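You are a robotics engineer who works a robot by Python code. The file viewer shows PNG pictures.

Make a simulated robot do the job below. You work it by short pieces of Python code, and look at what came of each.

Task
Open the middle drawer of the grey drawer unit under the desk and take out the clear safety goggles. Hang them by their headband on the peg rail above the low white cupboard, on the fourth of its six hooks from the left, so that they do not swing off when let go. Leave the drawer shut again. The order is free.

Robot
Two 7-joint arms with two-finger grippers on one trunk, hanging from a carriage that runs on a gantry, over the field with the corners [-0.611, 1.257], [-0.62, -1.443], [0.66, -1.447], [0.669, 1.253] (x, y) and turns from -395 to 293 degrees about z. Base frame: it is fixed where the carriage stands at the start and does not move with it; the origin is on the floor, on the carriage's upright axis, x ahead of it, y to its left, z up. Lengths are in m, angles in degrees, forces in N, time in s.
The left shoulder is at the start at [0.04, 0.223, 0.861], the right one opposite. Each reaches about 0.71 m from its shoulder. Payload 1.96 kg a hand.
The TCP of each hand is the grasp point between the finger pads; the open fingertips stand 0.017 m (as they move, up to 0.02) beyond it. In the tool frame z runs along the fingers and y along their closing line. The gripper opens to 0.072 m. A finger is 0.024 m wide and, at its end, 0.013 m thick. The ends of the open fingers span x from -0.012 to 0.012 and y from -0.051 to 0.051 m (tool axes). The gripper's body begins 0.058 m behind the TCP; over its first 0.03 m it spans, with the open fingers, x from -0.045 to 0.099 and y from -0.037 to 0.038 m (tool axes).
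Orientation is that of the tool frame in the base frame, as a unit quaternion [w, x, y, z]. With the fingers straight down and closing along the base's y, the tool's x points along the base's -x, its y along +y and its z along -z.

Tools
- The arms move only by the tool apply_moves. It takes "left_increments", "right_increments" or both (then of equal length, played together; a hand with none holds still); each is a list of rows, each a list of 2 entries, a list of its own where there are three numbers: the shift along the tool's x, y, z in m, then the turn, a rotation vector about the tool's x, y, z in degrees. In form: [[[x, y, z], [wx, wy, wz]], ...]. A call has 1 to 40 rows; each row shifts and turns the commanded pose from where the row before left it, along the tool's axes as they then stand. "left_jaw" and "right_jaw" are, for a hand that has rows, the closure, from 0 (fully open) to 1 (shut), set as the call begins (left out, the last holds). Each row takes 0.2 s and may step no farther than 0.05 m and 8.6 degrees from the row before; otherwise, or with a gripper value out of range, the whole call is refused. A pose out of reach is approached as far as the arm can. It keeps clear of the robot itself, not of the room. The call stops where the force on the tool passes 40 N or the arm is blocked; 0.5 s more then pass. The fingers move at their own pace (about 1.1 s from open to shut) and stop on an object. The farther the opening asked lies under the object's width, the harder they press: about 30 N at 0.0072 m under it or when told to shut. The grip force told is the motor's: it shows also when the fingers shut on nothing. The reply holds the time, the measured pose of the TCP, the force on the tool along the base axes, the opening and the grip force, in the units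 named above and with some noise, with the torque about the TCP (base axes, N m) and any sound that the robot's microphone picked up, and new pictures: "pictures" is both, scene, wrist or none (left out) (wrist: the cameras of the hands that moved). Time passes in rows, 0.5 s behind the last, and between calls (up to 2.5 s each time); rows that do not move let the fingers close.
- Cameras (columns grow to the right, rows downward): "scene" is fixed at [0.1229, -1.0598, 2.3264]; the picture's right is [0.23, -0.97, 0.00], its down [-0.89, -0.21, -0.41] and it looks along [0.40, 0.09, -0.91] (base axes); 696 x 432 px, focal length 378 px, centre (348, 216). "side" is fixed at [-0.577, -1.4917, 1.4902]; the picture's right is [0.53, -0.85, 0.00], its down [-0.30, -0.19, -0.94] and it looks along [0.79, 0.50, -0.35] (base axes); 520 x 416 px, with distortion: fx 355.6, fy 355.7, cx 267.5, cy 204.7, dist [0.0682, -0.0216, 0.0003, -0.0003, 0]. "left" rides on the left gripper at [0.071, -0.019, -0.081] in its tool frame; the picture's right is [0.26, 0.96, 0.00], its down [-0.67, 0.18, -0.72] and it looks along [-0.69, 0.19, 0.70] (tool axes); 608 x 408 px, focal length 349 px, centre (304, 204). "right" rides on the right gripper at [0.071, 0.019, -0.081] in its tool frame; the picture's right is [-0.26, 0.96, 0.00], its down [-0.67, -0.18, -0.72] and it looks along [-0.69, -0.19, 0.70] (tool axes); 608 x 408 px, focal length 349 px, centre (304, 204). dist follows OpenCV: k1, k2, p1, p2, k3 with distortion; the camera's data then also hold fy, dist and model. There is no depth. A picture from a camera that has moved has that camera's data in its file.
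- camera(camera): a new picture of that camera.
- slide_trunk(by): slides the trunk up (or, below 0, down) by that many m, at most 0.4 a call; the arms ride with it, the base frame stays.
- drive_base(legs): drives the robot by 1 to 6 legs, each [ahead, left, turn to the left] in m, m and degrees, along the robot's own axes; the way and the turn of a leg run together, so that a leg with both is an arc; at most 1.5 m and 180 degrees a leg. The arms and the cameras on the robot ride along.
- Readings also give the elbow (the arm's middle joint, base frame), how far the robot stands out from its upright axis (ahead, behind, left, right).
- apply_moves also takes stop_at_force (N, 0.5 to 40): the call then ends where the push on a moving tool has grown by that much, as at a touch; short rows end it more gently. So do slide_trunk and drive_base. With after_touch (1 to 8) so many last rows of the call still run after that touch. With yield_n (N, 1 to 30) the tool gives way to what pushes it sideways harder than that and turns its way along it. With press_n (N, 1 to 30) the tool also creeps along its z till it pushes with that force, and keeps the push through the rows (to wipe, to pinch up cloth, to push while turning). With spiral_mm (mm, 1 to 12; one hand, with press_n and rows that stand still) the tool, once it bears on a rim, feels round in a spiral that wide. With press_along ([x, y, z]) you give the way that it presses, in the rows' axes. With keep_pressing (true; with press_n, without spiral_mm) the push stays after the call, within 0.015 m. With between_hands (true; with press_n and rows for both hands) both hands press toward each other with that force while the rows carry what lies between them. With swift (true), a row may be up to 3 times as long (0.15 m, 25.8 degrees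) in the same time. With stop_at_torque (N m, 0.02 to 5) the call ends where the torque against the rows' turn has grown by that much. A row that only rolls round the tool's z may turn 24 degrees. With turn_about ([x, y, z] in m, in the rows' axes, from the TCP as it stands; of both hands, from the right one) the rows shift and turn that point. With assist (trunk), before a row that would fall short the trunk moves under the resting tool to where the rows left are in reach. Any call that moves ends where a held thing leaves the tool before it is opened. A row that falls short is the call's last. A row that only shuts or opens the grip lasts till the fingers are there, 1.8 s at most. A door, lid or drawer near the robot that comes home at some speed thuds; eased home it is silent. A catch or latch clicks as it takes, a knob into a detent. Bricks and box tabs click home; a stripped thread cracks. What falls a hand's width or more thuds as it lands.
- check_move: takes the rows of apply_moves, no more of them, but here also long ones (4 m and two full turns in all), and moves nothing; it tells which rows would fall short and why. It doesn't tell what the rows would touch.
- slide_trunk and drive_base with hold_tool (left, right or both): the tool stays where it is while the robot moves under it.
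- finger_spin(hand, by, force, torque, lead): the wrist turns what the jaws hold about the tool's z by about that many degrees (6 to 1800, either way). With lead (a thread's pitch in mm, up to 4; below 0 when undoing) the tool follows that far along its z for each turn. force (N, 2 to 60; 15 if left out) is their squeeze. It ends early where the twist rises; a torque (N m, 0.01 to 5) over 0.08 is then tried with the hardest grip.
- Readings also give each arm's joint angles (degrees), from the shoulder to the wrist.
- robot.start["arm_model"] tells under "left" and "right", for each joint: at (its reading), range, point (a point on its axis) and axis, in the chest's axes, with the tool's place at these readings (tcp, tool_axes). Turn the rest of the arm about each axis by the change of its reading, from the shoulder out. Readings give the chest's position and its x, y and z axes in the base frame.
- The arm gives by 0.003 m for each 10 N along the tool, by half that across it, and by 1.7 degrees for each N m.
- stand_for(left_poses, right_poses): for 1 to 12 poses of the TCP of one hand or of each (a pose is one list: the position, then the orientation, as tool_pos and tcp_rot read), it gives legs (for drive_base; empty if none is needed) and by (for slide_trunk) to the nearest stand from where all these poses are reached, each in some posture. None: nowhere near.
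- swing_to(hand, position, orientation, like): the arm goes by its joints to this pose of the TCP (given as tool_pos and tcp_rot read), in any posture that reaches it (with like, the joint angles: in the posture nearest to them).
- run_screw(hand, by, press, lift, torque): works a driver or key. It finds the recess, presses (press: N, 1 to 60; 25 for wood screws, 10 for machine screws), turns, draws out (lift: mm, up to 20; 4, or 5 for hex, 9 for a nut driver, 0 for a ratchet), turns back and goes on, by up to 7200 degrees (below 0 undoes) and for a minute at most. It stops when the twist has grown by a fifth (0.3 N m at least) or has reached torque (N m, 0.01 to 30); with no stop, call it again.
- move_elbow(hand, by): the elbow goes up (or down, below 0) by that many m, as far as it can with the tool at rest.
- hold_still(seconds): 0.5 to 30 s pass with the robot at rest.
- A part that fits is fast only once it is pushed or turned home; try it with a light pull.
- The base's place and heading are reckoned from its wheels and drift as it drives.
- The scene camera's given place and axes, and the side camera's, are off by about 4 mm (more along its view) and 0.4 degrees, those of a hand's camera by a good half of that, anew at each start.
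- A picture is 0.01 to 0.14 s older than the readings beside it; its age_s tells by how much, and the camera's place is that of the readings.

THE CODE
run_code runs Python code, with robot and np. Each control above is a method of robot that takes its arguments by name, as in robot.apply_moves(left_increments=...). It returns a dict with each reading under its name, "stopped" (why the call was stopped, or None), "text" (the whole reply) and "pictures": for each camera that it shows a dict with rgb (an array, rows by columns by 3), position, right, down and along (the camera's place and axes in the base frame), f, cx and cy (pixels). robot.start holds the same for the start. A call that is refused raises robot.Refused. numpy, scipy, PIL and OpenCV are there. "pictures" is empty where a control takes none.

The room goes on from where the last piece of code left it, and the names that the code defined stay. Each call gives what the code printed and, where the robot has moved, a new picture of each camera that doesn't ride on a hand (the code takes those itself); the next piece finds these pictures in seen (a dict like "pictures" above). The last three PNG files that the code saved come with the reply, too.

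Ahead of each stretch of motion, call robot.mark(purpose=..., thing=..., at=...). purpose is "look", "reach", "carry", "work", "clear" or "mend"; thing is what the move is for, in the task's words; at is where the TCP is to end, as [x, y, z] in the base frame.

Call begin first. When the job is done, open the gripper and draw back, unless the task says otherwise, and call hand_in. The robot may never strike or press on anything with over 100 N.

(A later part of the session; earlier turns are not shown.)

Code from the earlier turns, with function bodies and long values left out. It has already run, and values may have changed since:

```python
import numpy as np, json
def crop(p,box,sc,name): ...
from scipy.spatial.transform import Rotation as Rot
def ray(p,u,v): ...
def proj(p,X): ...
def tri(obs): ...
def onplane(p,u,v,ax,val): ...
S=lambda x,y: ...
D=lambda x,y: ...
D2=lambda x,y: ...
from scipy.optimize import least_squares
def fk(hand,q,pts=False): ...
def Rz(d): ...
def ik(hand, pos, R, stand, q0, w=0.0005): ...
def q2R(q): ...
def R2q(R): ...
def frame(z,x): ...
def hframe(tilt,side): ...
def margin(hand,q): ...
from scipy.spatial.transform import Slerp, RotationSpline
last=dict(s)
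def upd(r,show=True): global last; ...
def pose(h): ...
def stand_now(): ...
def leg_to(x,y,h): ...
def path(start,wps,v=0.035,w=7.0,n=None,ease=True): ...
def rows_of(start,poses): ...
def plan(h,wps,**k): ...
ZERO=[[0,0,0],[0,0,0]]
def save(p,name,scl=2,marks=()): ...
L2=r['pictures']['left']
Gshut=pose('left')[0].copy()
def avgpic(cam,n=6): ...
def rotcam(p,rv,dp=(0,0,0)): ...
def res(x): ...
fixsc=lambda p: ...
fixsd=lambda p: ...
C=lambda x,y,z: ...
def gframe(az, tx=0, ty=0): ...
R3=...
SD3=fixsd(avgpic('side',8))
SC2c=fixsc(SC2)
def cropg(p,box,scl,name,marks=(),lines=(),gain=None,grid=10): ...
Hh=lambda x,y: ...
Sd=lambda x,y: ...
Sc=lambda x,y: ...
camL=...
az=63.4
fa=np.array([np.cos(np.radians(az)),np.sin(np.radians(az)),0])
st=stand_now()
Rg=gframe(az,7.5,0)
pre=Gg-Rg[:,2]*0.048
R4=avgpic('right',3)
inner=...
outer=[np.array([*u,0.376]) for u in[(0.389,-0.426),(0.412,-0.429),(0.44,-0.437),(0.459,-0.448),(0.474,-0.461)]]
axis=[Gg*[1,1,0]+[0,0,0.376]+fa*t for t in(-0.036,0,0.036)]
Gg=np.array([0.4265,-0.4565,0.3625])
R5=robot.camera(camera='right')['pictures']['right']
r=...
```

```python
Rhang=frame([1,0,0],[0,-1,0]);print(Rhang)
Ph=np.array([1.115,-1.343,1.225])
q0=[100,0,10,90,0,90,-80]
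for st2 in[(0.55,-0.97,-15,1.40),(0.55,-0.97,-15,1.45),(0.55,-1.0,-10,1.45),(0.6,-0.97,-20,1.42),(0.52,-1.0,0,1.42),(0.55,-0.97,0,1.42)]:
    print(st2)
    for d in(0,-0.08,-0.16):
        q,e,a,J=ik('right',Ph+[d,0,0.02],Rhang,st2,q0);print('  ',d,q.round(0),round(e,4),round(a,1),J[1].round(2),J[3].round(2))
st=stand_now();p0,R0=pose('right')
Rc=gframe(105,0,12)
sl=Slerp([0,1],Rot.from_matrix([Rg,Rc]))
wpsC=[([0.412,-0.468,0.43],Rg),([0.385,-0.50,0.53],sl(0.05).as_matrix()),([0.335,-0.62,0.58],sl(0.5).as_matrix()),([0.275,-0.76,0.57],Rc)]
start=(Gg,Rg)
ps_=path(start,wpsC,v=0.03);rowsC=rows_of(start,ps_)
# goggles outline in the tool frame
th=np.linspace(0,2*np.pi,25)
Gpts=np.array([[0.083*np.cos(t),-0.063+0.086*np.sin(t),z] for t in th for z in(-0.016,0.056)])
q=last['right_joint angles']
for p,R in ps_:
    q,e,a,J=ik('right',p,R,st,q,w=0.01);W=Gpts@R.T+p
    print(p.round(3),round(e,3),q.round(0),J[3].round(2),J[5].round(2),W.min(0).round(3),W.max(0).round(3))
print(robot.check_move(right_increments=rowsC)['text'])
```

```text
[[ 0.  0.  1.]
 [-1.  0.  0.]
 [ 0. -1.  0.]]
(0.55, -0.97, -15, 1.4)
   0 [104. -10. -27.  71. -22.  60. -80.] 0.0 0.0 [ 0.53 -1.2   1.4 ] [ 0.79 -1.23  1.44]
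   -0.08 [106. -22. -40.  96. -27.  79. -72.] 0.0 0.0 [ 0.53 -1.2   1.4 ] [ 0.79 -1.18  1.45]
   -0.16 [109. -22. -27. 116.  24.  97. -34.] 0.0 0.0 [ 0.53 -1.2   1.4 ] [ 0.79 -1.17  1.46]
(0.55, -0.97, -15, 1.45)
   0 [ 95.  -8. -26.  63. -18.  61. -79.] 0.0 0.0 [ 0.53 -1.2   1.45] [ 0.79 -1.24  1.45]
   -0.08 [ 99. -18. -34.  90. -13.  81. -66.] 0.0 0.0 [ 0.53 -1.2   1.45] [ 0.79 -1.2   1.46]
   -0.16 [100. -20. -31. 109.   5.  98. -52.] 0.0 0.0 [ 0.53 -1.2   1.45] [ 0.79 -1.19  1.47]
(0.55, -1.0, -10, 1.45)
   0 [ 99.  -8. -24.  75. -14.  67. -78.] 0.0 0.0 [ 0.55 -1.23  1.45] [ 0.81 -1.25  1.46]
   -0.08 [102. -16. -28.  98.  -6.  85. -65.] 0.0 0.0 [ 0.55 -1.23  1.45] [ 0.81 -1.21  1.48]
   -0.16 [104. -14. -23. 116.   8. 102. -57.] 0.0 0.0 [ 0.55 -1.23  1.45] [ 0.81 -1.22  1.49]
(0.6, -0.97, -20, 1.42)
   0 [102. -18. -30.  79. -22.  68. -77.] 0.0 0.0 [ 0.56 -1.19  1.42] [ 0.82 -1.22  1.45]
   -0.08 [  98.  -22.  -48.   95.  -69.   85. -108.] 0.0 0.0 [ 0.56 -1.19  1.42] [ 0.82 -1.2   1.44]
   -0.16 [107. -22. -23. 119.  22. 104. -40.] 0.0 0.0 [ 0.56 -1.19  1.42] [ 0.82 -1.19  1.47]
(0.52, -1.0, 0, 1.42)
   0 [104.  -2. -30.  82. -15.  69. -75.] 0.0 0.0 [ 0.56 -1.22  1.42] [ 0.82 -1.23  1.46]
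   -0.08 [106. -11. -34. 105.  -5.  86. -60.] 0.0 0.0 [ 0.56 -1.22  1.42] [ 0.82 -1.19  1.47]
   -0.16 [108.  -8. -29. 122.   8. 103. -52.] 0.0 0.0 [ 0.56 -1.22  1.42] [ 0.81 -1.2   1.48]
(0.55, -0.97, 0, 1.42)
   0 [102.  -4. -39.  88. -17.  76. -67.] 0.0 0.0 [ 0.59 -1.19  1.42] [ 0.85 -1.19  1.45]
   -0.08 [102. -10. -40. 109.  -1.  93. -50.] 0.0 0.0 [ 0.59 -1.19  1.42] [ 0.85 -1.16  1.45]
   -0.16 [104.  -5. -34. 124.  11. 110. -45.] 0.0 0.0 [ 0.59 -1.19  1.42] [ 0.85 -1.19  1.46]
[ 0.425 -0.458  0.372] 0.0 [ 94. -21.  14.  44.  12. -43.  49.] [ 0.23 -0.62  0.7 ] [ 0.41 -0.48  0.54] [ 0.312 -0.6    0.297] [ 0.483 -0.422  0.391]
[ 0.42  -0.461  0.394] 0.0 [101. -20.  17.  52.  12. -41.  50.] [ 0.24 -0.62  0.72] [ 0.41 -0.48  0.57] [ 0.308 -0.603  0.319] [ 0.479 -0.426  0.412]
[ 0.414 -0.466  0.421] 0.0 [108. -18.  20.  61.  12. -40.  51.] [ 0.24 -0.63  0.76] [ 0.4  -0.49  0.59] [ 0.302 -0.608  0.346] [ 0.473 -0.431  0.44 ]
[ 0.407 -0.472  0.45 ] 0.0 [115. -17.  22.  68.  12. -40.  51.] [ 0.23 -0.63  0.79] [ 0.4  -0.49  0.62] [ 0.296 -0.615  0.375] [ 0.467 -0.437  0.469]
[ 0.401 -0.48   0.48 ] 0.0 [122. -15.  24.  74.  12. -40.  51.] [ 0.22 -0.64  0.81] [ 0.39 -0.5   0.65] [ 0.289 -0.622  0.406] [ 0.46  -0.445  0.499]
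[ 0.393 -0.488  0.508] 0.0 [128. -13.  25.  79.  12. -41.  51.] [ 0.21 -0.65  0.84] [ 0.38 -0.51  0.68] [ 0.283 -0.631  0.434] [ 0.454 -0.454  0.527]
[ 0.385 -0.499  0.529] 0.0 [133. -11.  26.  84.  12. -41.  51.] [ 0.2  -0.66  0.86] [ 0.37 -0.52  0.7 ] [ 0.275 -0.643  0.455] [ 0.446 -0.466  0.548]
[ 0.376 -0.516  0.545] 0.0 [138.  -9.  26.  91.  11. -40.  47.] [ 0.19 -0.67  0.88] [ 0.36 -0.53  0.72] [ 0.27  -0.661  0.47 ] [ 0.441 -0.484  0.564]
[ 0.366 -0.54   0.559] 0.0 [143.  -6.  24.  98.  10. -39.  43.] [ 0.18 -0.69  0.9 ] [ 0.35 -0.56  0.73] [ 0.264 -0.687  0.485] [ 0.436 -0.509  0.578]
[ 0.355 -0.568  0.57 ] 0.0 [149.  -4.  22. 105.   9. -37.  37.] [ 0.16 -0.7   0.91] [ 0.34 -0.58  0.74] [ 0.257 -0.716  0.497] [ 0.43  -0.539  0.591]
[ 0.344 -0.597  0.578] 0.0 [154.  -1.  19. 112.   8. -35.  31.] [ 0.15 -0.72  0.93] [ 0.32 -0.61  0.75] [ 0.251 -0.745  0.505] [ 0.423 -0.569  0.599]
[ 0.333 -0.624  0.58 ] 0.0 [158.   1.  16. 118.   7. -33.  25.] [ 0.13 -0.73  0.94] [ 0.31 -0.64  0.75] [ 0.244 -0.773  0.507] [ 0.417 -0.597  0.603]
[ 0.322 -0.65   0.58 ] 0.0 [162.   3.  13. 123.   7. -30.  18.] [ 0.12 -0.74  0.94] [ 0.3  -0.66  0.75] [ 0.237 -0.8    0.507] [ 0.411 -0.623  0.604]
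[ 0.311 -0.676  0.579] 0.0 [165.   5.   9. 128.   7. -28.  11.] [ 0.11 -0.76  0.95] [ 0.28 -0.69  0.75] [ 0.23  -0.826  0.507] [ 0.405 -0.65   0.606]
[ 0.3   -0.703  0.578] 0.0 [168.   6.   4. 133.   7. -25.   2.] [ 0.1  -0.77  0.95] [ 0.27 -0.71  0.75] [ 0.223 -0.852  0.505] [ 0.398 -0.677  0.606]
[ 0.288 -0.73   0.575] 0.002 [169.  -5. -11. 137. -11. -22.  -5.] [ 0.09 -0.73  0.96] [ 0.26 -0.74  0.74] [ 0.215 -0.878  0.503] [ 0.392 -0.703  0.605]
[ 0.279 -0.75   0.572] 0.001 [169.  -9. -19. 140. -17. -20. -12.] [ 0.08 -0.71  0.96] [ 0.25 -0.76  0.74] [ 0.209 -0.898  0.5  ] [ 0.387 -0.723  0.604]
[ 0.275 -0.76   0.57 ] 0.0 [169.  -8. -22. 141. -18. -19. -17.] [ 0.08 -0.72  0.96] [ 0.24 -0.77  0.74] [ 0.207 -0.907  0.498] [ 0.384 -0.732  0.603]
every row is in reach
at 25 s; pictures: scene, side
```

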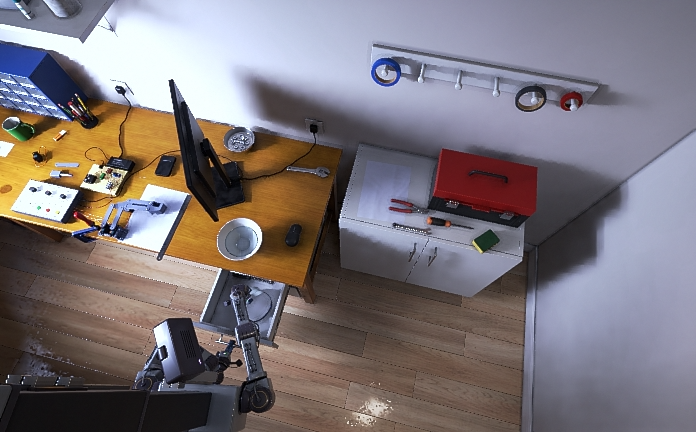

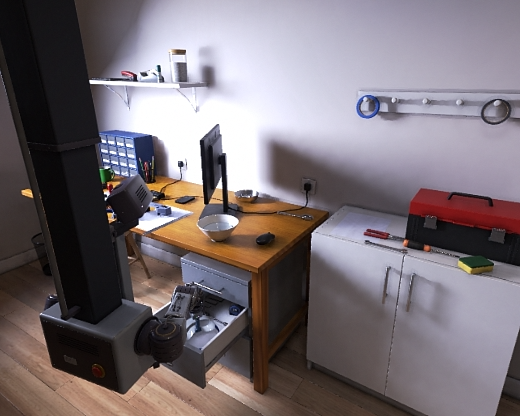

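```python
robot.mark(purpose="carry",thing="clear safety goggles (out of the drawer)",at=[0.30,-0.77,0.56])
P1=np.array([0.408,-0.471,0.445])
rows=rows_of((Gg,Rg),path((Gg,Rg),[(P1,Rg)],v=0.025))
r=upd(robot.apply_moves(right_increments=rows,pictures='wrist'))
R7=avgpic('right',2);save(R7,'a.png',2)
SD4=fixsd(avgpic('side',4));cropg(SD4,(168,290,238,355),15,'b.png')
```

```text
clock: 26.4
left_tool_pos: [0.1827, -0.4759, 0.3684]
left_tcp_rot: [0.354, -0.611, 0.613, -0.354]
left_contact_force: [1.6, 1.0, 0.5]
left_wrist_torque: [-0.12, 0.02, -0.02]
left_gripper_width: 0.0051
left_finger_force: 28.6
left_joint angles: [63.3, 7.5, 50.6, 120.7, 25.0, 107.5, 57.4]
left_elbow: [0.1597, -0.2651, 0.5738]
right_tool_pos: [0.4073, -0.4711, 0.4438]
right_tcp_rot: [0.015, 0.231, 0.971, 0.064]
right_contact_force: [-0.1, 0.3, -0.5]
right_wrist_torque: [0.01, -0.01, -0.02]
right_gripper_width: 0.0435
right_finger_force: 29.0
right_joint angles: [113.5, -16.9, 22.2, 66.5, 13.0, -39.3, 50.9]
right_elbow: [0.228, -0.6321, 0.7816]
right joints allow a turn about the tool's z of: [190.0, -240.0]
trunk travel left (down, up): [-0.029, 0.811]
robot x, y, heading: [-0.0617, -0.5439, 10.0]
stands out: [0.519, 0.094, 0.306, 0.286]
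chest position: [-0.0636, -0.5447, 0.7058]
chest axes: [[0.9858, 0.1682, 0.0001], [-0.1682, 0.9858, 0.0], [-0.0001, 0.0, 1.0]]
at 26 s; pictures: scene, side, a.png, b.png
```

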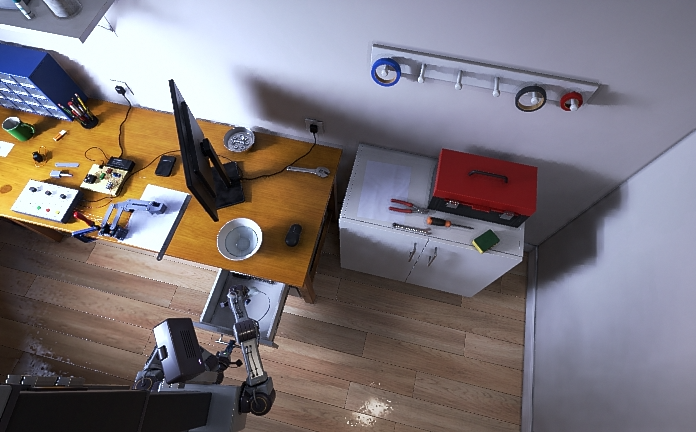

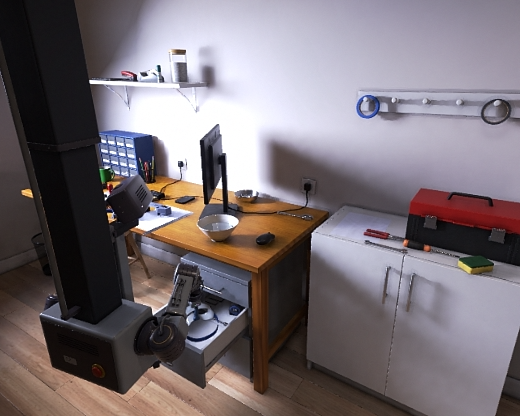

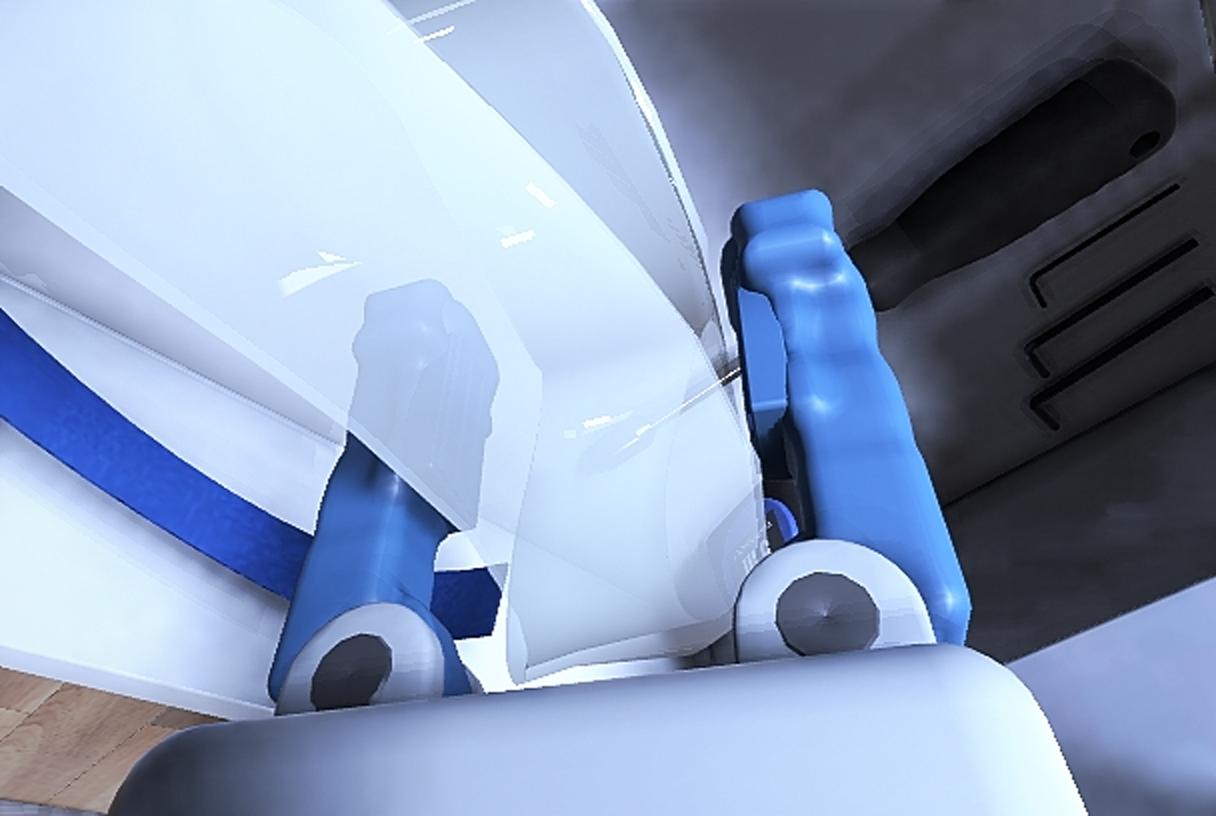

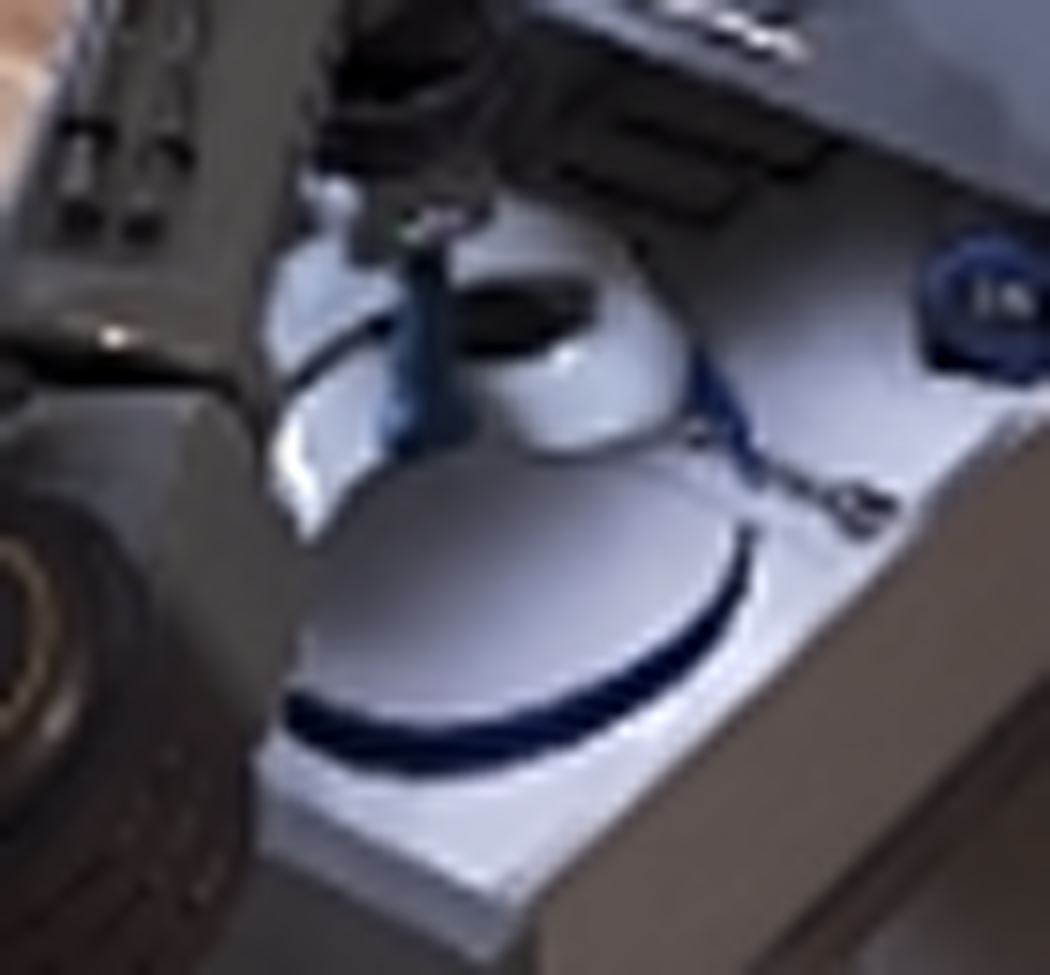

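```python
def bluemask(p,box=None):
    im=p['rgb'].astype(int);r_,g_,b_=im[...,0],im[...,1],im[...,2]
    return (b_>g_*1.7)&(b_>r_*1.8)&(b_>35)
def edges_from_mask(m,cols,rng):
    out=[]
    for c in cols:
        v=np.where(m[rng[0]:rng[1],c])[0]
        if len(v)>3: out.append((c+0.5,rng[0]+v.min(),rng[0]+v.max()+1))
    return out
E3=edges_from_mask(bluemask(R3),range(205,315,10),(100,185));E4=edges_from_mask(bluemask(R4),list(range(5,135,12))+[222,235,245],(30,250));E5=edges_from_mask(bluemask(R5),list(range(5,130,12))+[222,235],(180,330))
E7=edges_from_mask(bluemask(R7),list(range(3,140,10))+[222,235],(140,325))
print(E3,E4,E5,E7,sep='\n')
tt=np.radians(np.linspace(-115,115,231))
def band_local(a,b,n=2.0):
    # goggles frame: x sideways, y facing, z down; origin at ellipse centre
    return np.c_[a*np.sin(tt),-b*np.cos(tt),0*tt]
def projN(p,X):
    d=X-p['position'];z=d@p['along'];x=d@p['right']/z;y=d@p['down']/z
    if p.get('dist') is not None:
        k=p['dist'];r2=x*x+y*y;f=1+k[0]*r2+k[1]*r2*r2;x,y=x*f,y*f
    return np.c_[p['cx']+p['f']*x,p['cy']+p.get('fy',p['f'])*y]
def dcurve(U,u):
    a=U[:-1];d=U[1:]-a;t=np.clip(((u-a)*d).sum(1)/(d*d).sum(1),0,1);e=a+d*t[:,None]-u;i=np.argmin((e*e).sum(1))
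    return np.linalg.norm(e[i])*np.sign(e[i,0]*d[i,1]-e[i,1]*d[i,0])
scpts=[Sc(*u)[1:] for u in[(330,690),(410,765),(520,785),(660,730),(770,610),(820,480),(800,350),(730,275)]]
def res0(x):
    cx,cy,cz,az_,a,b,w=x;R=gframe(az_);B=band_local(a,b)@R.T+[cx,cy,cz];o=[]
    for p,E in((R3,E3),(R4,E4),(R5,E5)):
        lo=projN(p,B-[0,0,w/2]);hi=projN(p,B+[0,0,w/2])
        for c,v0,v1 in E:o+=[dcurve(lo,np.array([c,v0]))/1.5,dcurve(hi,np.array([c,v1]))/1.5]
    U=projN(SC2c,B);o+=[dcurve(U,np.array(u))/0.3 for u in scpts]
    return np.r_[o,(az_-63.4)/2]
f0=least_squares(res0,[0.392,-0.523,0.343,63.4,0.078,0.066,0.016],loss='soft_l1',x_scale=[.001,.001,.001,1,.001,.001,.001]);print(f0.x,np.abs(f0.fun).mean())
cx_,cy_,cz_,az0,ba,bb,bw=f0.x
p7,R7t=pose('right')
sdp=[(168+u/15,290+v/15) for u,v in[(295,715),(360,745),(440,750),(540,730),(640,680),(715,620),(745,550),(745,450),(705,380)]]
def res1(x):
    R=R7t@Rot.from_rotvec(x[3:6]).as_matrix();c=p7+R7t@x[:3];B=band_local(ba,bb)@R.T+c;o=[]
    lo=projN(R7,B+R[:,2]*bw/2);hi=projN(R7,B-R[:,2]*bw/2)
    for cc,v0,v1 in E7:o+=[dcurve(lo,np.array([cc,v0]))/1.5,dcurve(hi,np.array([cc,v1]))/1.5]
    U=projN(SD4,B);o+=[dcurve(U,np.array(u))/0.4 for u in sdp]
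    g=x[:3]+Rot.from_rotvec(x[3:6]).as_matrix()@g0
    return np.r_[o,g/0.002,x[4]/0.03,x[5]/0.03]
g0=gframe(az0).T@(np.array([0.4265,-0.4565,0.3615])-[cx_,cy_,cz_]);print('g0',g0)
f1=least_squares(res1,np.r_[-g0,0,0,0],loss='soft_l1',x_scale=[.001]*3+[.01]*3);print(f1.x[:3],np.degrees(f1.x[3:]),np.abs(f1.fun).mean())
Rtg=Rot.from_rotvec(f1.x[3:]).as_matrix();ctg=f1.x[:3]
print('apex in tool',ctg+Rtg@[0,-bb,0])
def bandW(p,R,dz=0): return (band_local(ba,bb)+[0,0,dz])@(R@Rtg).T+p+R@ctg
cropg(SD4,(168,290,238,355),12,'b.png',lines=[(bandW(p7,R7t),(255,0,0))])
cropg(R7,(0,0,608,408),2,'a.png',lines=[(bandW(p7,R7t,bw/2)[110:],(255,0,0)),(bandW(p7,R7t,-bw/2)[110:],(255,0,0))])
```

```text
[(205.5, np.int64(130), np.int64(185)), (215.5, np.int64(139), np.int64(155)), (225.5, np.int64(145), np.int64(162)), (235.5, np.int64(150), np.int64(167)), (245.5, np.int64(154), np.int64(171)), (255.5, np.int64(157), np.int64(174)), (265.5, np.int64(160), np.int64(176)), (275.5, np.int64(160), np.int64(177)), (285.5, np.int64(160), np.int64(177)), (295.5, np.int64(157), np.int64(175)), (305.5, np.int64(154), np.int64(172))]
[(5.5, np.int64(57), np.int64(109)), (17.5, np.int64(76), np.int64(123)), (29.5, np.int64(93), np.int64(137)), (41.5, np.int64(110), np.int64(150)), (53.5, np.int64(124), np.int64(162)), (65.5, np.int64(137), np.int64(174)), (77.5, np.int64(150), np.int64(184)), (89.5, np.int64(161), np.int64(194)), (101.5, np.int64(173), np.int64(203)), (113.5, np.int64(182), np.int64(212)), (125.5, np.int64(191), np.int64(219)), (222.5, np.int64(221), np.int64(245)), (235.5, np.int64(218), np.int64(242)), (245.5, np.int64(214), np.int64(239))]
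[(5.5, np.int64(198), np.int64(249)), (17.5, np.int64(208), np.int64(256)), (29.5, np.int64(217), np.int64(264)), (41.5, np.int64(226), np.int64(271)), (53.5, np.int64(234), np.int64(278)), (65.5, np.int64(242), np.int64(284)), (77.5, np.int64(250), np.int64(291)), (89.5, np.int64(257), np.int64(297)), (101.5, np.int64(263), np.int64(303)), (113.5, np.int64(269), np.int64(308)), (125.5, np.int64(275), np.int64(313)), (222.5, np.int64(292), np.int64(329)), (235.5, np.int64(288), np.int64(324))]
[(3.5, np.int64(157), np.int64(211)), (13.5, np.int64(167), np.int64(219)), (23.5, np.int64(176), np.int64(226)), (33.5, np.int64(185), np.int64(233)), (43.5, np.int64(193), np.int64(240)), (53.5, np.int64(202), np.int64(247)), (63.5, np.int64(209), np.int64(253)), (73.5, np.int64(217), np.int64(260)), (83.5, np.int64(225), np.int64(266)), (93.5, np.int64(232), np.int64(272)), (103.5, np.int64(238), np.int64(278)), (113.5, np.int64(245), np.int64(284)), (123.5, np.int64(250), np.int64(289)), (133.5, np.int64(256), np.int64(295)), (222.5, np.int64(259), np.int64(325)), (235.5, np.int64(285), np.int64(319))]
[ 0.3964 -0.5286  0.3265 65.6402  0.0931  0.0554  0.021 ] 1.6691294352577428
g0 [ 0.0023  0.0781 -0.035 ]
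[-0.0171 -0.0795  0.0332] [ 1.0719 -1.9893 -9.8871] 1.8084706796830445
apex in tool [-0.0266 -0.1341  0.032 ]
at 26 s; pictures: b.png, a.png
```

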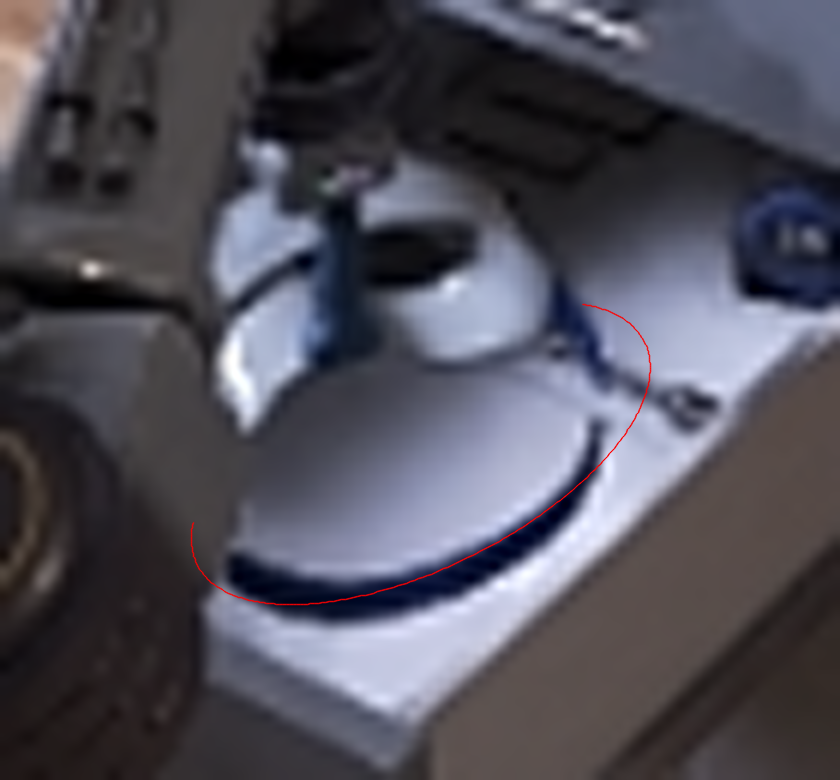

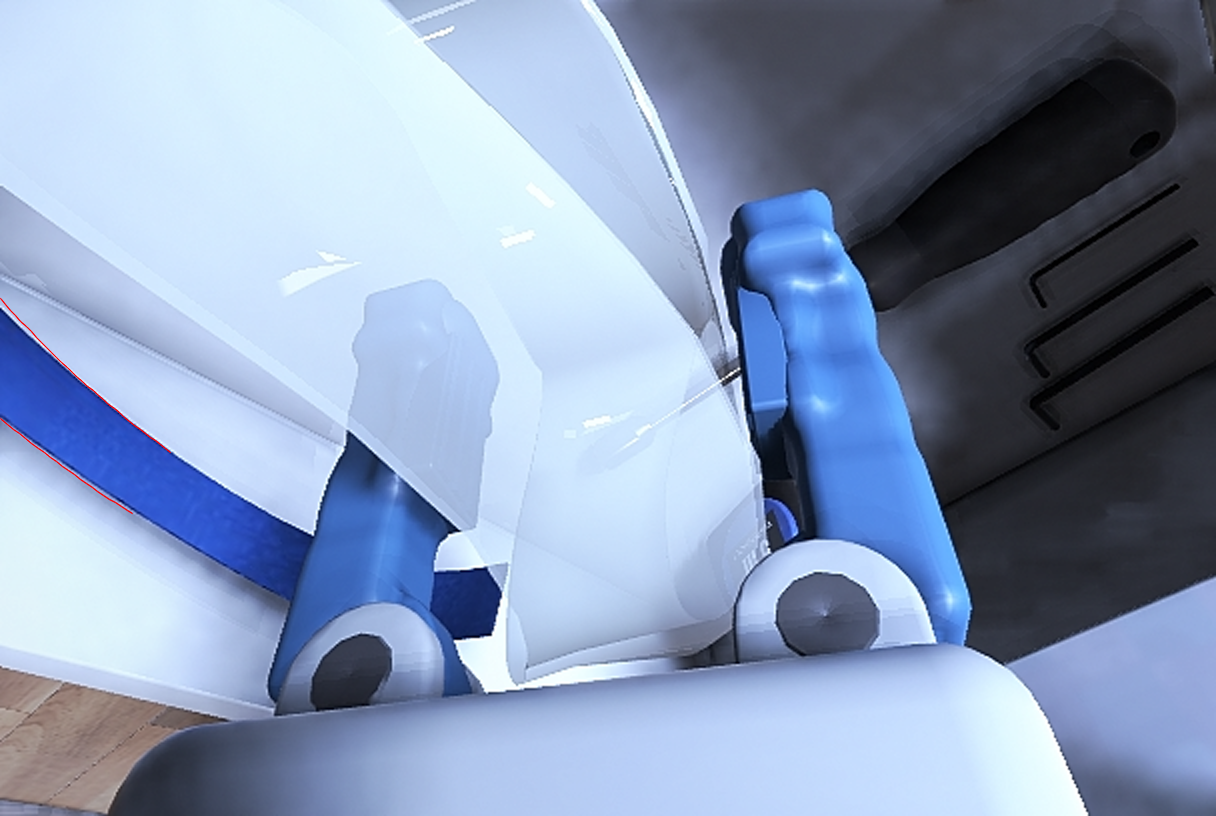

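```python
E3=E3[1:];E7=[e for e in E7 if e[0]!=222.5]
SC4=fixsc(avgpic('scene',4))
def res2(x):
    cx,cy,cz,az_,tilt,a,b,w=x[:8];R=gframe(az_,tilt);B=band_local(a,b)@R.T+[cx,cy,cz];o=[]
    for p,E in((R3,E3),(R4,E4),(R5,E5)):
        lo=projN(p,B+R[:,2]*w/2);hi=projN(p,B-R[:,2]*w/2)
        for c,v0,v1 in E:o+=[dcurve(lo,np.array([c,v0]))/2,dcurve(hi,np.array([c,v1]))/2]
    U=projN(SC2c,B);o+=[dcurve(U,np.array(u))/0.3 for u in scpts]
    U=projN(SD3,B);o+=[dcurve(U,np.array(Sd(*u)[1:]))/0.4 for u in[(670,385),(720,470)]]
    g0=R.T@(np.array([0.4265,-0.4565,0.3615])-[cx,cy,cz])
    y=x[8:];Rt=Rot.from_rotvec(y[3:6]).as_matrix();R=R7t@Rt;B=band_local(a,b)@R.T+p7+R7t@y[:3]
    lo=projN(R7,B+R[:,2]*w/2);hi=projN(R7,B-R[:,2]*w/2)
    for cc,v0,v1 in E7:o+=[dcurve(lo,np.array([cc,v0]))/2,dcurve(hi,np.array([cc,v1]))/2]
    U=projN(SD4,B);o+=[dcurve(U,np.array(u))/0.3 for u in sdp]
    return np.r_[o,(az_-63.4)/2,(y[:3]+Rt@g0)/0.002,y[4]/0.03,y[5]/0.03]
f2=least_squares(res2,[0.392,-0.523,0.338,63.4,10,0.078,0.066,0.016,0,-0.075,0.02,0,0,0],loss='soft_l1',x_scale=[.001,.001,.001,1,1,.001,.001,.001]+[.001]*3+[.01]*3);print(f2.x,np.abs(f2.fun).mean())
ba,bb,bw=f2.x[5:8];ctg=f2.x[8:11];Rtg=Rot.from_rotvec(f2.x[11:]).as_matrix();print(np.degrees(f2.x[11:]),'apex in tool',ctg+Rtg@[0,-bb,0])
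cropg(SD4,(168,290,238,355),12,'b.png',lines=[(bandW(p7,R7t),(255,0,0))])
cropg(R7,(0,0,608,408),2,'a.png',lines=[(bandW(p7,R7t,bw/2)[:120],(255,0,0)),(bandW(p7,R7t,-bw/2)[:120],(255,0,0))])
cropg(SC4,(220,275,290,335),12,'c.png',lines=[(bandW(p7,R7t),(255,0,0))])
```

```text
[ 0.3905 -0.5258  0.3417 61.3416 18.5749  0.082   0.0639  0.0176 -0.0029
 -0.0787  0.0166 -0.2936 -0.005  -0.0088] 0.6167861943460841
[-16.8216  -0.2882  -0.5034] apex in tool [-0.0035 -0.1398  0.0351]
at 26 s; pictures: b.png, a.png, c.png
```

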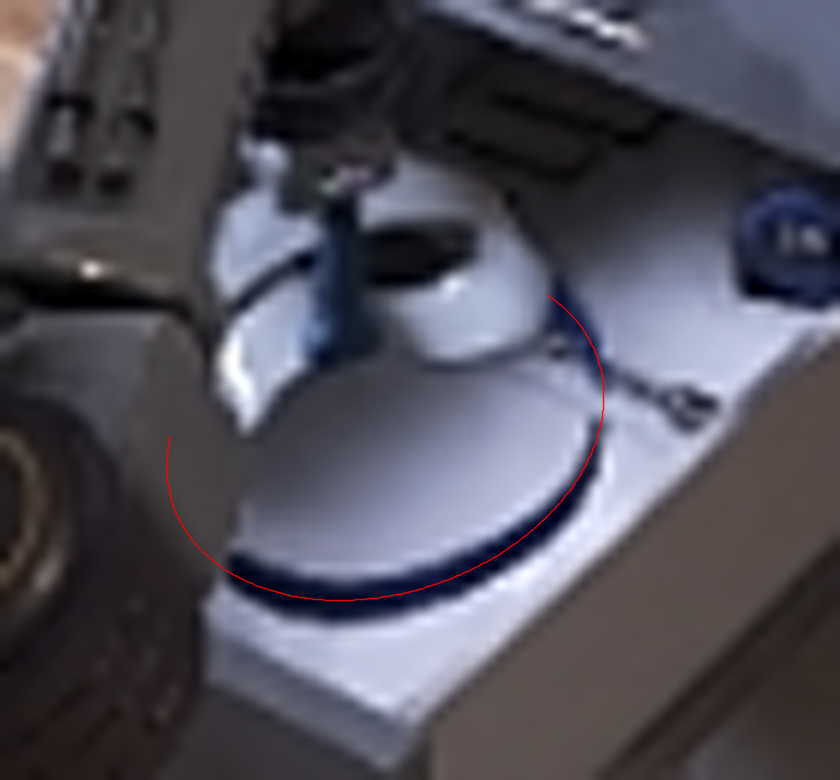

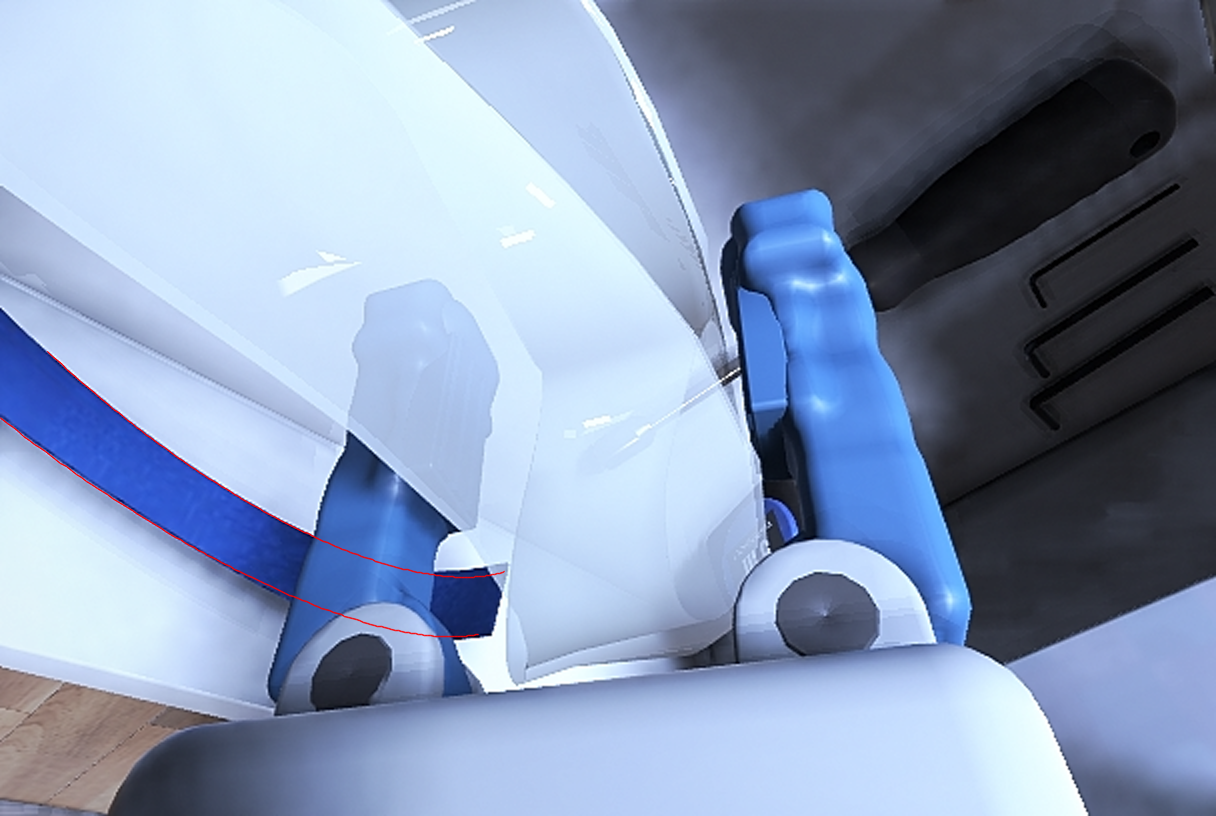

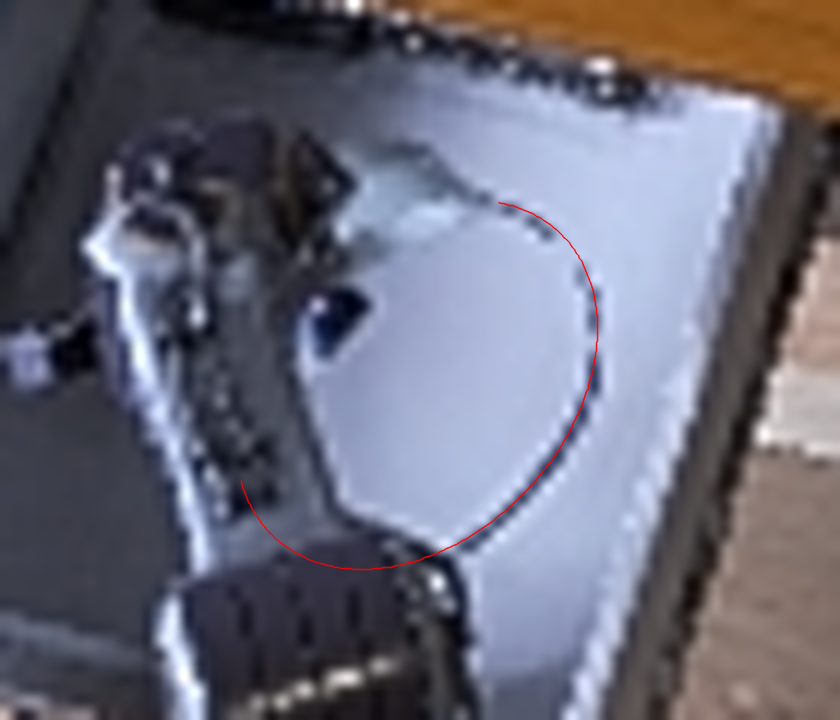

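```python
def hangR(pitch): return Rot.from_euler('y',-pitch,degrees=True).as_matrix()@Rhang
body=np.array([[x,y,z] for x,ys in[(-0.08,(-0.06,-0.01)),(0,(-0.022,0.022)),(0.08,(-0.06,-0.01))] for y in ys for z in(-0.022,0.055)])
Gpts=np.r_[body,bandW(np.zeros(3),np.eye(3),bw/2)[::10],bandW(np.zeros(3),np.eye(3),-bw/2)[::10]]
st=stand_now()
slh=Slerp([0,1],Rot.from_matrix([Rg,Rz(10)@hangR(8)]));S_=lambda t:slh(t).as_matrix()
wpsC=[([0.385,-0.497,0.53],S_(0.01)),([0.335,-0.62,0.57],S_(0.15)),([0.295,-0.79,0.555],S_(0.38))]
start=(P1,Rg);ps_=path(start,wpsC,v=0.03);rowsC=rows_of(start,ps_)
q=last['right_joint angles']
for p,R in ps_:
    q,e,a,J=ik('right',p,R,st,q,w=0.01);W=Gpts@R.T+p
    print(p.round(3),round(e,3),q.round(0),J[3].round(2),J[5].round(2),W.min(0).round(3),W.max(0).round(3))
print(R[:,2],R[:,0],robot.check_move(right_increments=rowsC)['text'])
```

```text
[ 0.406 -0.472  0.457] 0.0 [116. -16.  23.  69.  13. -40.  51.] [ 0.23 -0.63  0.79] [ 0.4  -0.49  0.63] [ 0.295 -0.608  0.394] [ 0.476 -0.439  0.481]
[ 0.401 -0.476  0.481] 0.0 [121. -15.  24.  73.  13. -41.  51.] [ 0.22 -0.64  0.81] [ 0.39 -0.49  0.65] [ 0.291 -0.612  0.418] [ 0.472 -0.443  0.505]
[ 0.394 -0.484  0.509] 0.0 [127. -13.  26.  78.  14. -41.  52.] [ 0.21 -0.65  0.84] [ 0.38 -0.5   0.68] [ 0.284 -0.621  0.446] [ 0.465 -0.452  0.533]
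[ 0.386 -0.496  0.528] 0.0 [132. -11.  27.  83.  14. -41.  51.] [ 0.2  -0.66  0.86] [ 0.37 -0.51  0.7 ] [ 0.276 -0.632  0.465] [ 0.457 -0.464  0.553]
[ 0.377 -0.511  0.541] 0.0 [137. -11.  26.  89.  14. -40.  50.] [ 0.19 -0.66  0.87] [ 0.36 -0.52  0.71] [ 0.27  -0.65   0.476] [ 0.451 -0.485  0.568]
[ 0.366 -0.535  0.553] 0.0 [143. -10.  26.  97.  15. -38.  47.] [ 0.17 -0.67  0.89] [ 0.34 -0.54  0.72] [ 0.263 -0.675  0.485] [ 0.444 -0.513  0.583]
[ 0.355 -0.563  0.562] 0.0 [149.  -9.  25. 104.  15. -35.  44.] [ 0.16 -0.68  0.91] [ 0.33 -0.56  0.73] [ 0.255 -0.705  0.492] [ 0.436 -0.542  0.597]
[ 0.344 -0.593  0.568] 0.0 [154.  -8.  23. 112.  15. -32.  41.] [ 0.14 -0.69  0.92] [ 0.31 -0.58  0.74] [ 0.248 -0.736  0.497] [ 0.428 -0.57   0.607]
[ 0.335 -0.621  0.57 ] 0.0 [158.  -8.  21. 119.  16. -28.  37.] [ 0.13 -0.69  0.93] [ 0.29 -0.6   0.74] [ 0.24  -0.765  0.496] [ 0.421 -0.597  0.615]
[ 0.327 -0.648  0.57 ] 0.0 [161.  -9.  20. 125.  17. -23.  33.] [ 0.11 -0.69  0.94] [ 0.27 -0.62  0.73] [ 0.235 -0.792  0.493] [ 0.417 -0.623  0.623]
[ 0.319 -0.675  0.569] 0.0 [164.  -9.  18. 131.  18. -17.  29.] [ 0.1  -0.69  0.94] [ 0.26 -0.64  0.73] [ 0.23  -0.82   0.491] [ 0.412 -0.649  0.629]
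[ 0.312 -0.702  0.568] 0.0 [166.  -9.  16. 137.  19. -10.  25.] [ 0.09 -0.69  0.95] [ 0.24 -0.66  0.72] [ 0.226 -0.847  0.488] [ 0.407 -0.676  0.634]
[ 0.306 -0.73   0.566] 0.0 [166. -10.  13. 143.  20.  -2.  20.] [ 0.09 -0.69  0.95] [ 0.23 -0.68  0.71] [ 0.222 -0.874  0.485] [ 0.402 -0.703  0.638]
[ 0.3   -0.758  0.562] 0.012 [163.  -6.  11. 143.  26.   2.  15.] [ 0.11 -0.71  0.95] [ 0.23 -0.7   0.7 ] [ 0.22  -0.901  0.481] [ 0.397 -0.731  0.639]
[ 0.297 -0.78   0.557] 0.021 [158.   4.  14. 143.  38.   7.   9.] [ 0.14 -0.75  0.94] [ 0.23 -0.72  0.7 ] [ 0.218 -0.922  0.478] [ 0.395 -0.753  0.638]
[ 0.295 -0.79   0.555] 0.025 [153.  19.  22. 143.  55.  10.   6.] [ 0.16 -0.81  0.92] [ 0.23 -0.73  0.69] [ 0.217 -0.932  0.476] [ 0.394 -0.763  0.637]
[ 0.5796 -0.3115 -0.753 ] [-0.8144 -0.2529 -0.5223] right hand would fall short: row 14, 15, 16 (row 14: joint 4 at its end (1 is at the shoulder); short by 0.022 m and 4.0 degrees; the last pose is in reach with the trunk moved by 0.1 m; with assist the robot looks for a place from which the rows are in reach)
at 26 s; pictures: scene, side
```

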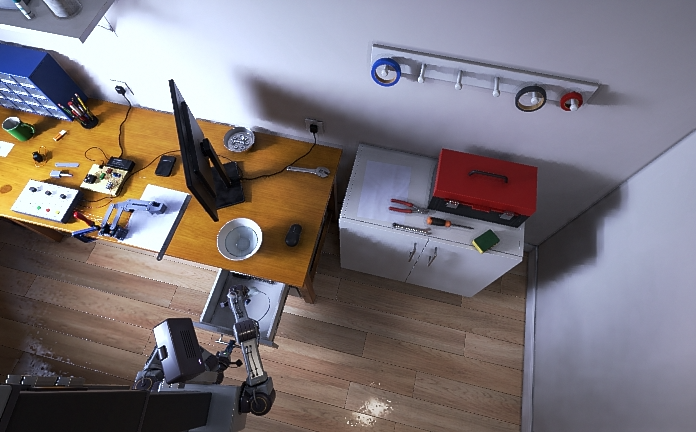

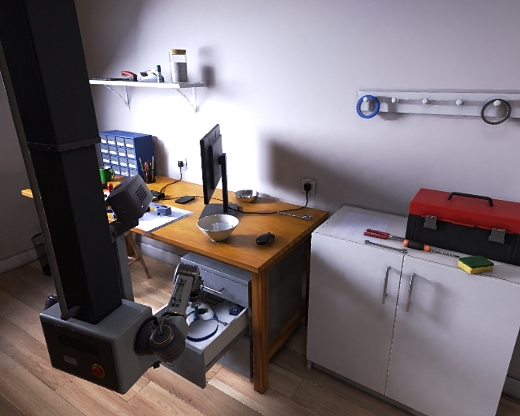

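```python
Pc=np.array([0.322,-0.735,0.555]);Rc=S_(0.2)
wpsC=[([0.385,-0.497,0.53],S_(0.01)),([0.345,-0.61,0.56],S_(0.1)),(Pc,Rc)]
ps_=path(start,wpsC,v=0.03);rowsC=rows_of(start,ps_)
W=Gpts@Rc.T+Pc;print(W.min(0),W.max(0))
c=robot.check_move(right_increments=rowsC)['text'];print(c)
if c.startswith('every'):
    robot.mark(purpose="carry",thing="clear safety goggles (out of the drawer)",at=Pc.tolist())
    r=upd(robot.apply_moves(right_increments=rowsC,pictures='wrist'))
    R8=r['pictures']['right'];save(R8,'a.png',1)
    SD5=fixsd(avgpic('side',3));p8,R8t=pose('right');cropg(SD5,(160,260,280,400),7,'b.png',lines=[(bandW(p8,R8t),(255,0,0))])
    p,R=pose('left');print(robot.check_move(left_increments=plan('left',[(Gshut,R)],v=0.025))['text'])
```

```text
[ 0.2304 -0.8798  0.4777] [ 0.4125 -0.7098  0.6097]
every row is in reach
clock: 29.6
left_tool_pos: [0.1827, -0.4759, 0.3684]
left_tcp_rot: [0.354, -0.611, 0.613, -0.354]
left_contact_force: [1.7, 0.7, 0.0]
left_wrist_torque: [-0.14, -0.01, -0.03]
left_gripper_width: 0.0047
left_finger_force: 28.6
left_joint angles: [63.4, 7.5, 50.5, 120.7, 25.0, 107.5, 57.5]
left_elbow: [0.1595, -0.266, 0.5752]
right_tool_pos: [0.3211, -0.7354, 0.5542]
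right_tcp_rot: [0.168, 0.072, 0.981, -0.07]
right_contact_force: [-0.1, -0.1, -0.6]
right_wrist_torque: [0.02, -0.03, 0.02]
right_gripper_width: 0.0435
right_finger_force: 29.0
right_joint angles: [161.2, -0.2, 6.0, 134.3, 16.0, -10.8, 18.5]
right_elbow: [0.1212, -0.7336, 0.9428]
right joints allow a turn about the tool's z of: [150.0, -190.0]
trunk travel left (down, up): [-0.029, 0.811]
robot x, y, heading: [-0.0617, -0.5439, 10.0]
stands out: [0.377, 0.094, 0.306, 0.294]
chest position: [-0.0636, -0.5447, 0.7058]
chest axes: [[0.9858, 0.1682, 0.0001], [-0.1682, 0.9858, 0.0], [-0.0001, 0.0, 1.0]]
every row is in reach
at 30 s; pictures: scene, side, a.png, b.png
```

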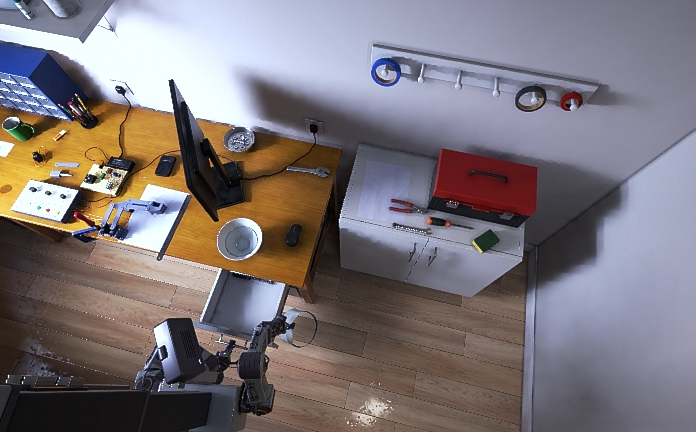

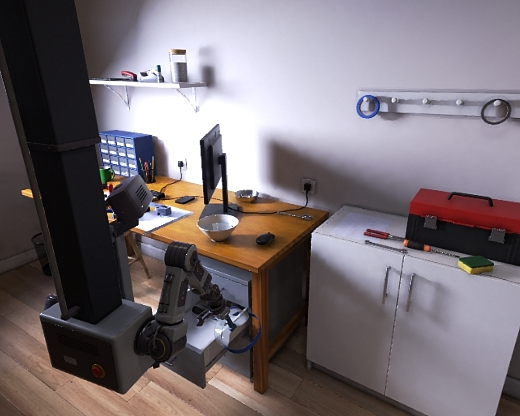

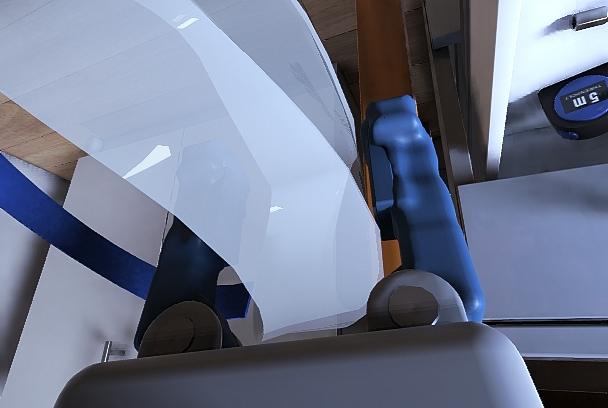

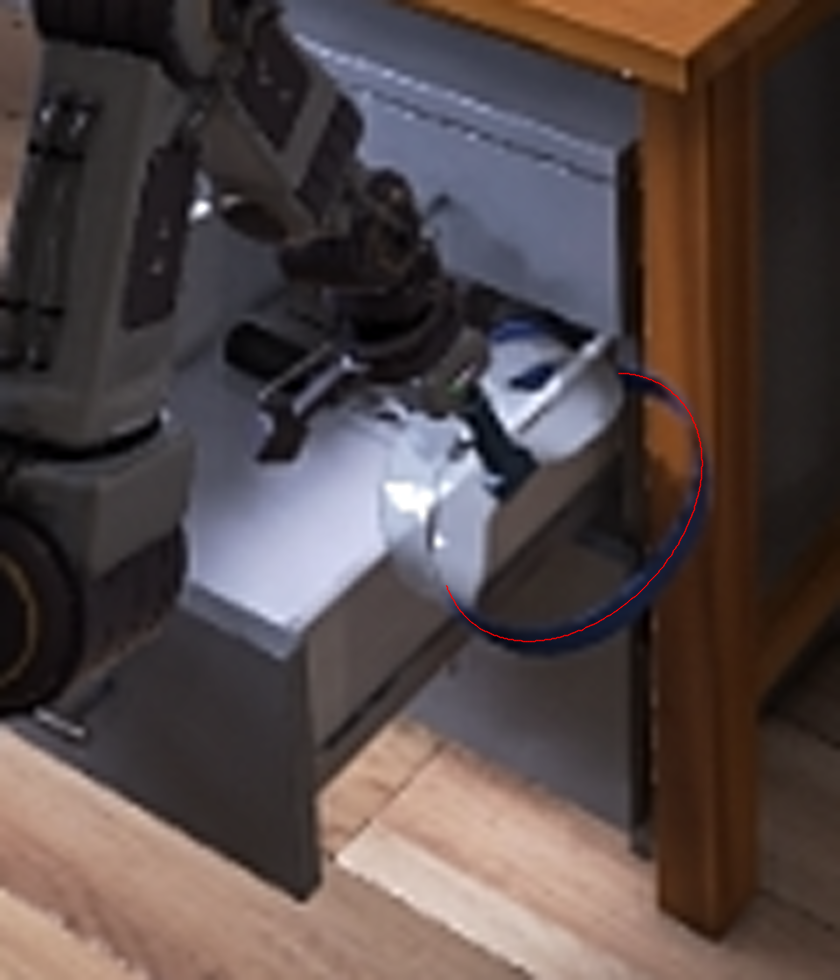

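```python
robot.mark(purpose="work",thing="middle drawer (push shut)",at=Gshut.tolist())
p,R=pose('left')
r=upd(robot.apply_moves(left_increments=plan('left',[(Gshut-[0.014,0,0],R)],v=0.022),yield_n=10),False);print(r['stopped'],r['left_tool_pos'],r['left_contact_force'])
if r['stopped'] is None:
    p,R=pose('left')
    r=upd(robot.apply_moves(left_increments=plan('left',[(np.array([Gshut[0]+0.005,p[1],p[2]]),R)],n=5,ease=False),stop_at_force=10,pictures='wrist'))
    save(r['pictures']['left'],'a.png',2)
```

```text
None [0.4841, -0.477, 0.3661] [-1.7, -0.1, -9.2]
clock: 34.6
left_tool_pos: [0.5029, -0.4761, 0.3655]
left_tcp_rot: [0.354, -0.611, 0.613, -0.353]
left_contact_force: [6.5, -1.7, -7.2]
left_wrist_torque: [0.05, -0.04, 0.09]
left_gripper_width: 0.001
left_finger_force: 26.1
left_joint angles: [74.1, -9.1, 52.2, 46.7, 14.5, 37.2, 44.6]
left_elbow: [0.1861, -0.3388, 0.6218]
right_tool_pos: [0.3224, -0.7362, 0.5531]
right_tcp_rot: [0.169, 0.073, 0.98, -0.072]
right_contact_force: [0.8, -0.2, -0.9]
right_wrist_torque: [0.02, -0.01, 0.02]
right_gripper_width: 0.0435
right_finger_force: 28.6
right_joint angles: [161.2, -0.2, 6.1, 134.2, 16.0, -10.8, 18.6]
right_elbow: [0.1254, -0.7338, 0.9435]
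left joints allow a turn about the tool's z of: [250.0, -220.0]
trunk travel left (down, up): [-0.029, 0.811]
robot x, y, heading: [-0.0616, -0.5439, 10.0]
stands out: [0.595, 0.094, 0.28, 0.295]
chest position: [-0.062, -0.5455, 0.7058]
chest axes: [[0.9858, 0.1681, 0.0008], [-0.1681, 0.9858, -0.0007], [-0.0009, 0.0005, 1.0]]
stopped in row 4 (left hand): the force on the tool changed by as much as was asked; the commanded pose now lies on the row's line, as far along as the tool got
at 35 s; pictures: scene, side, a.png
```

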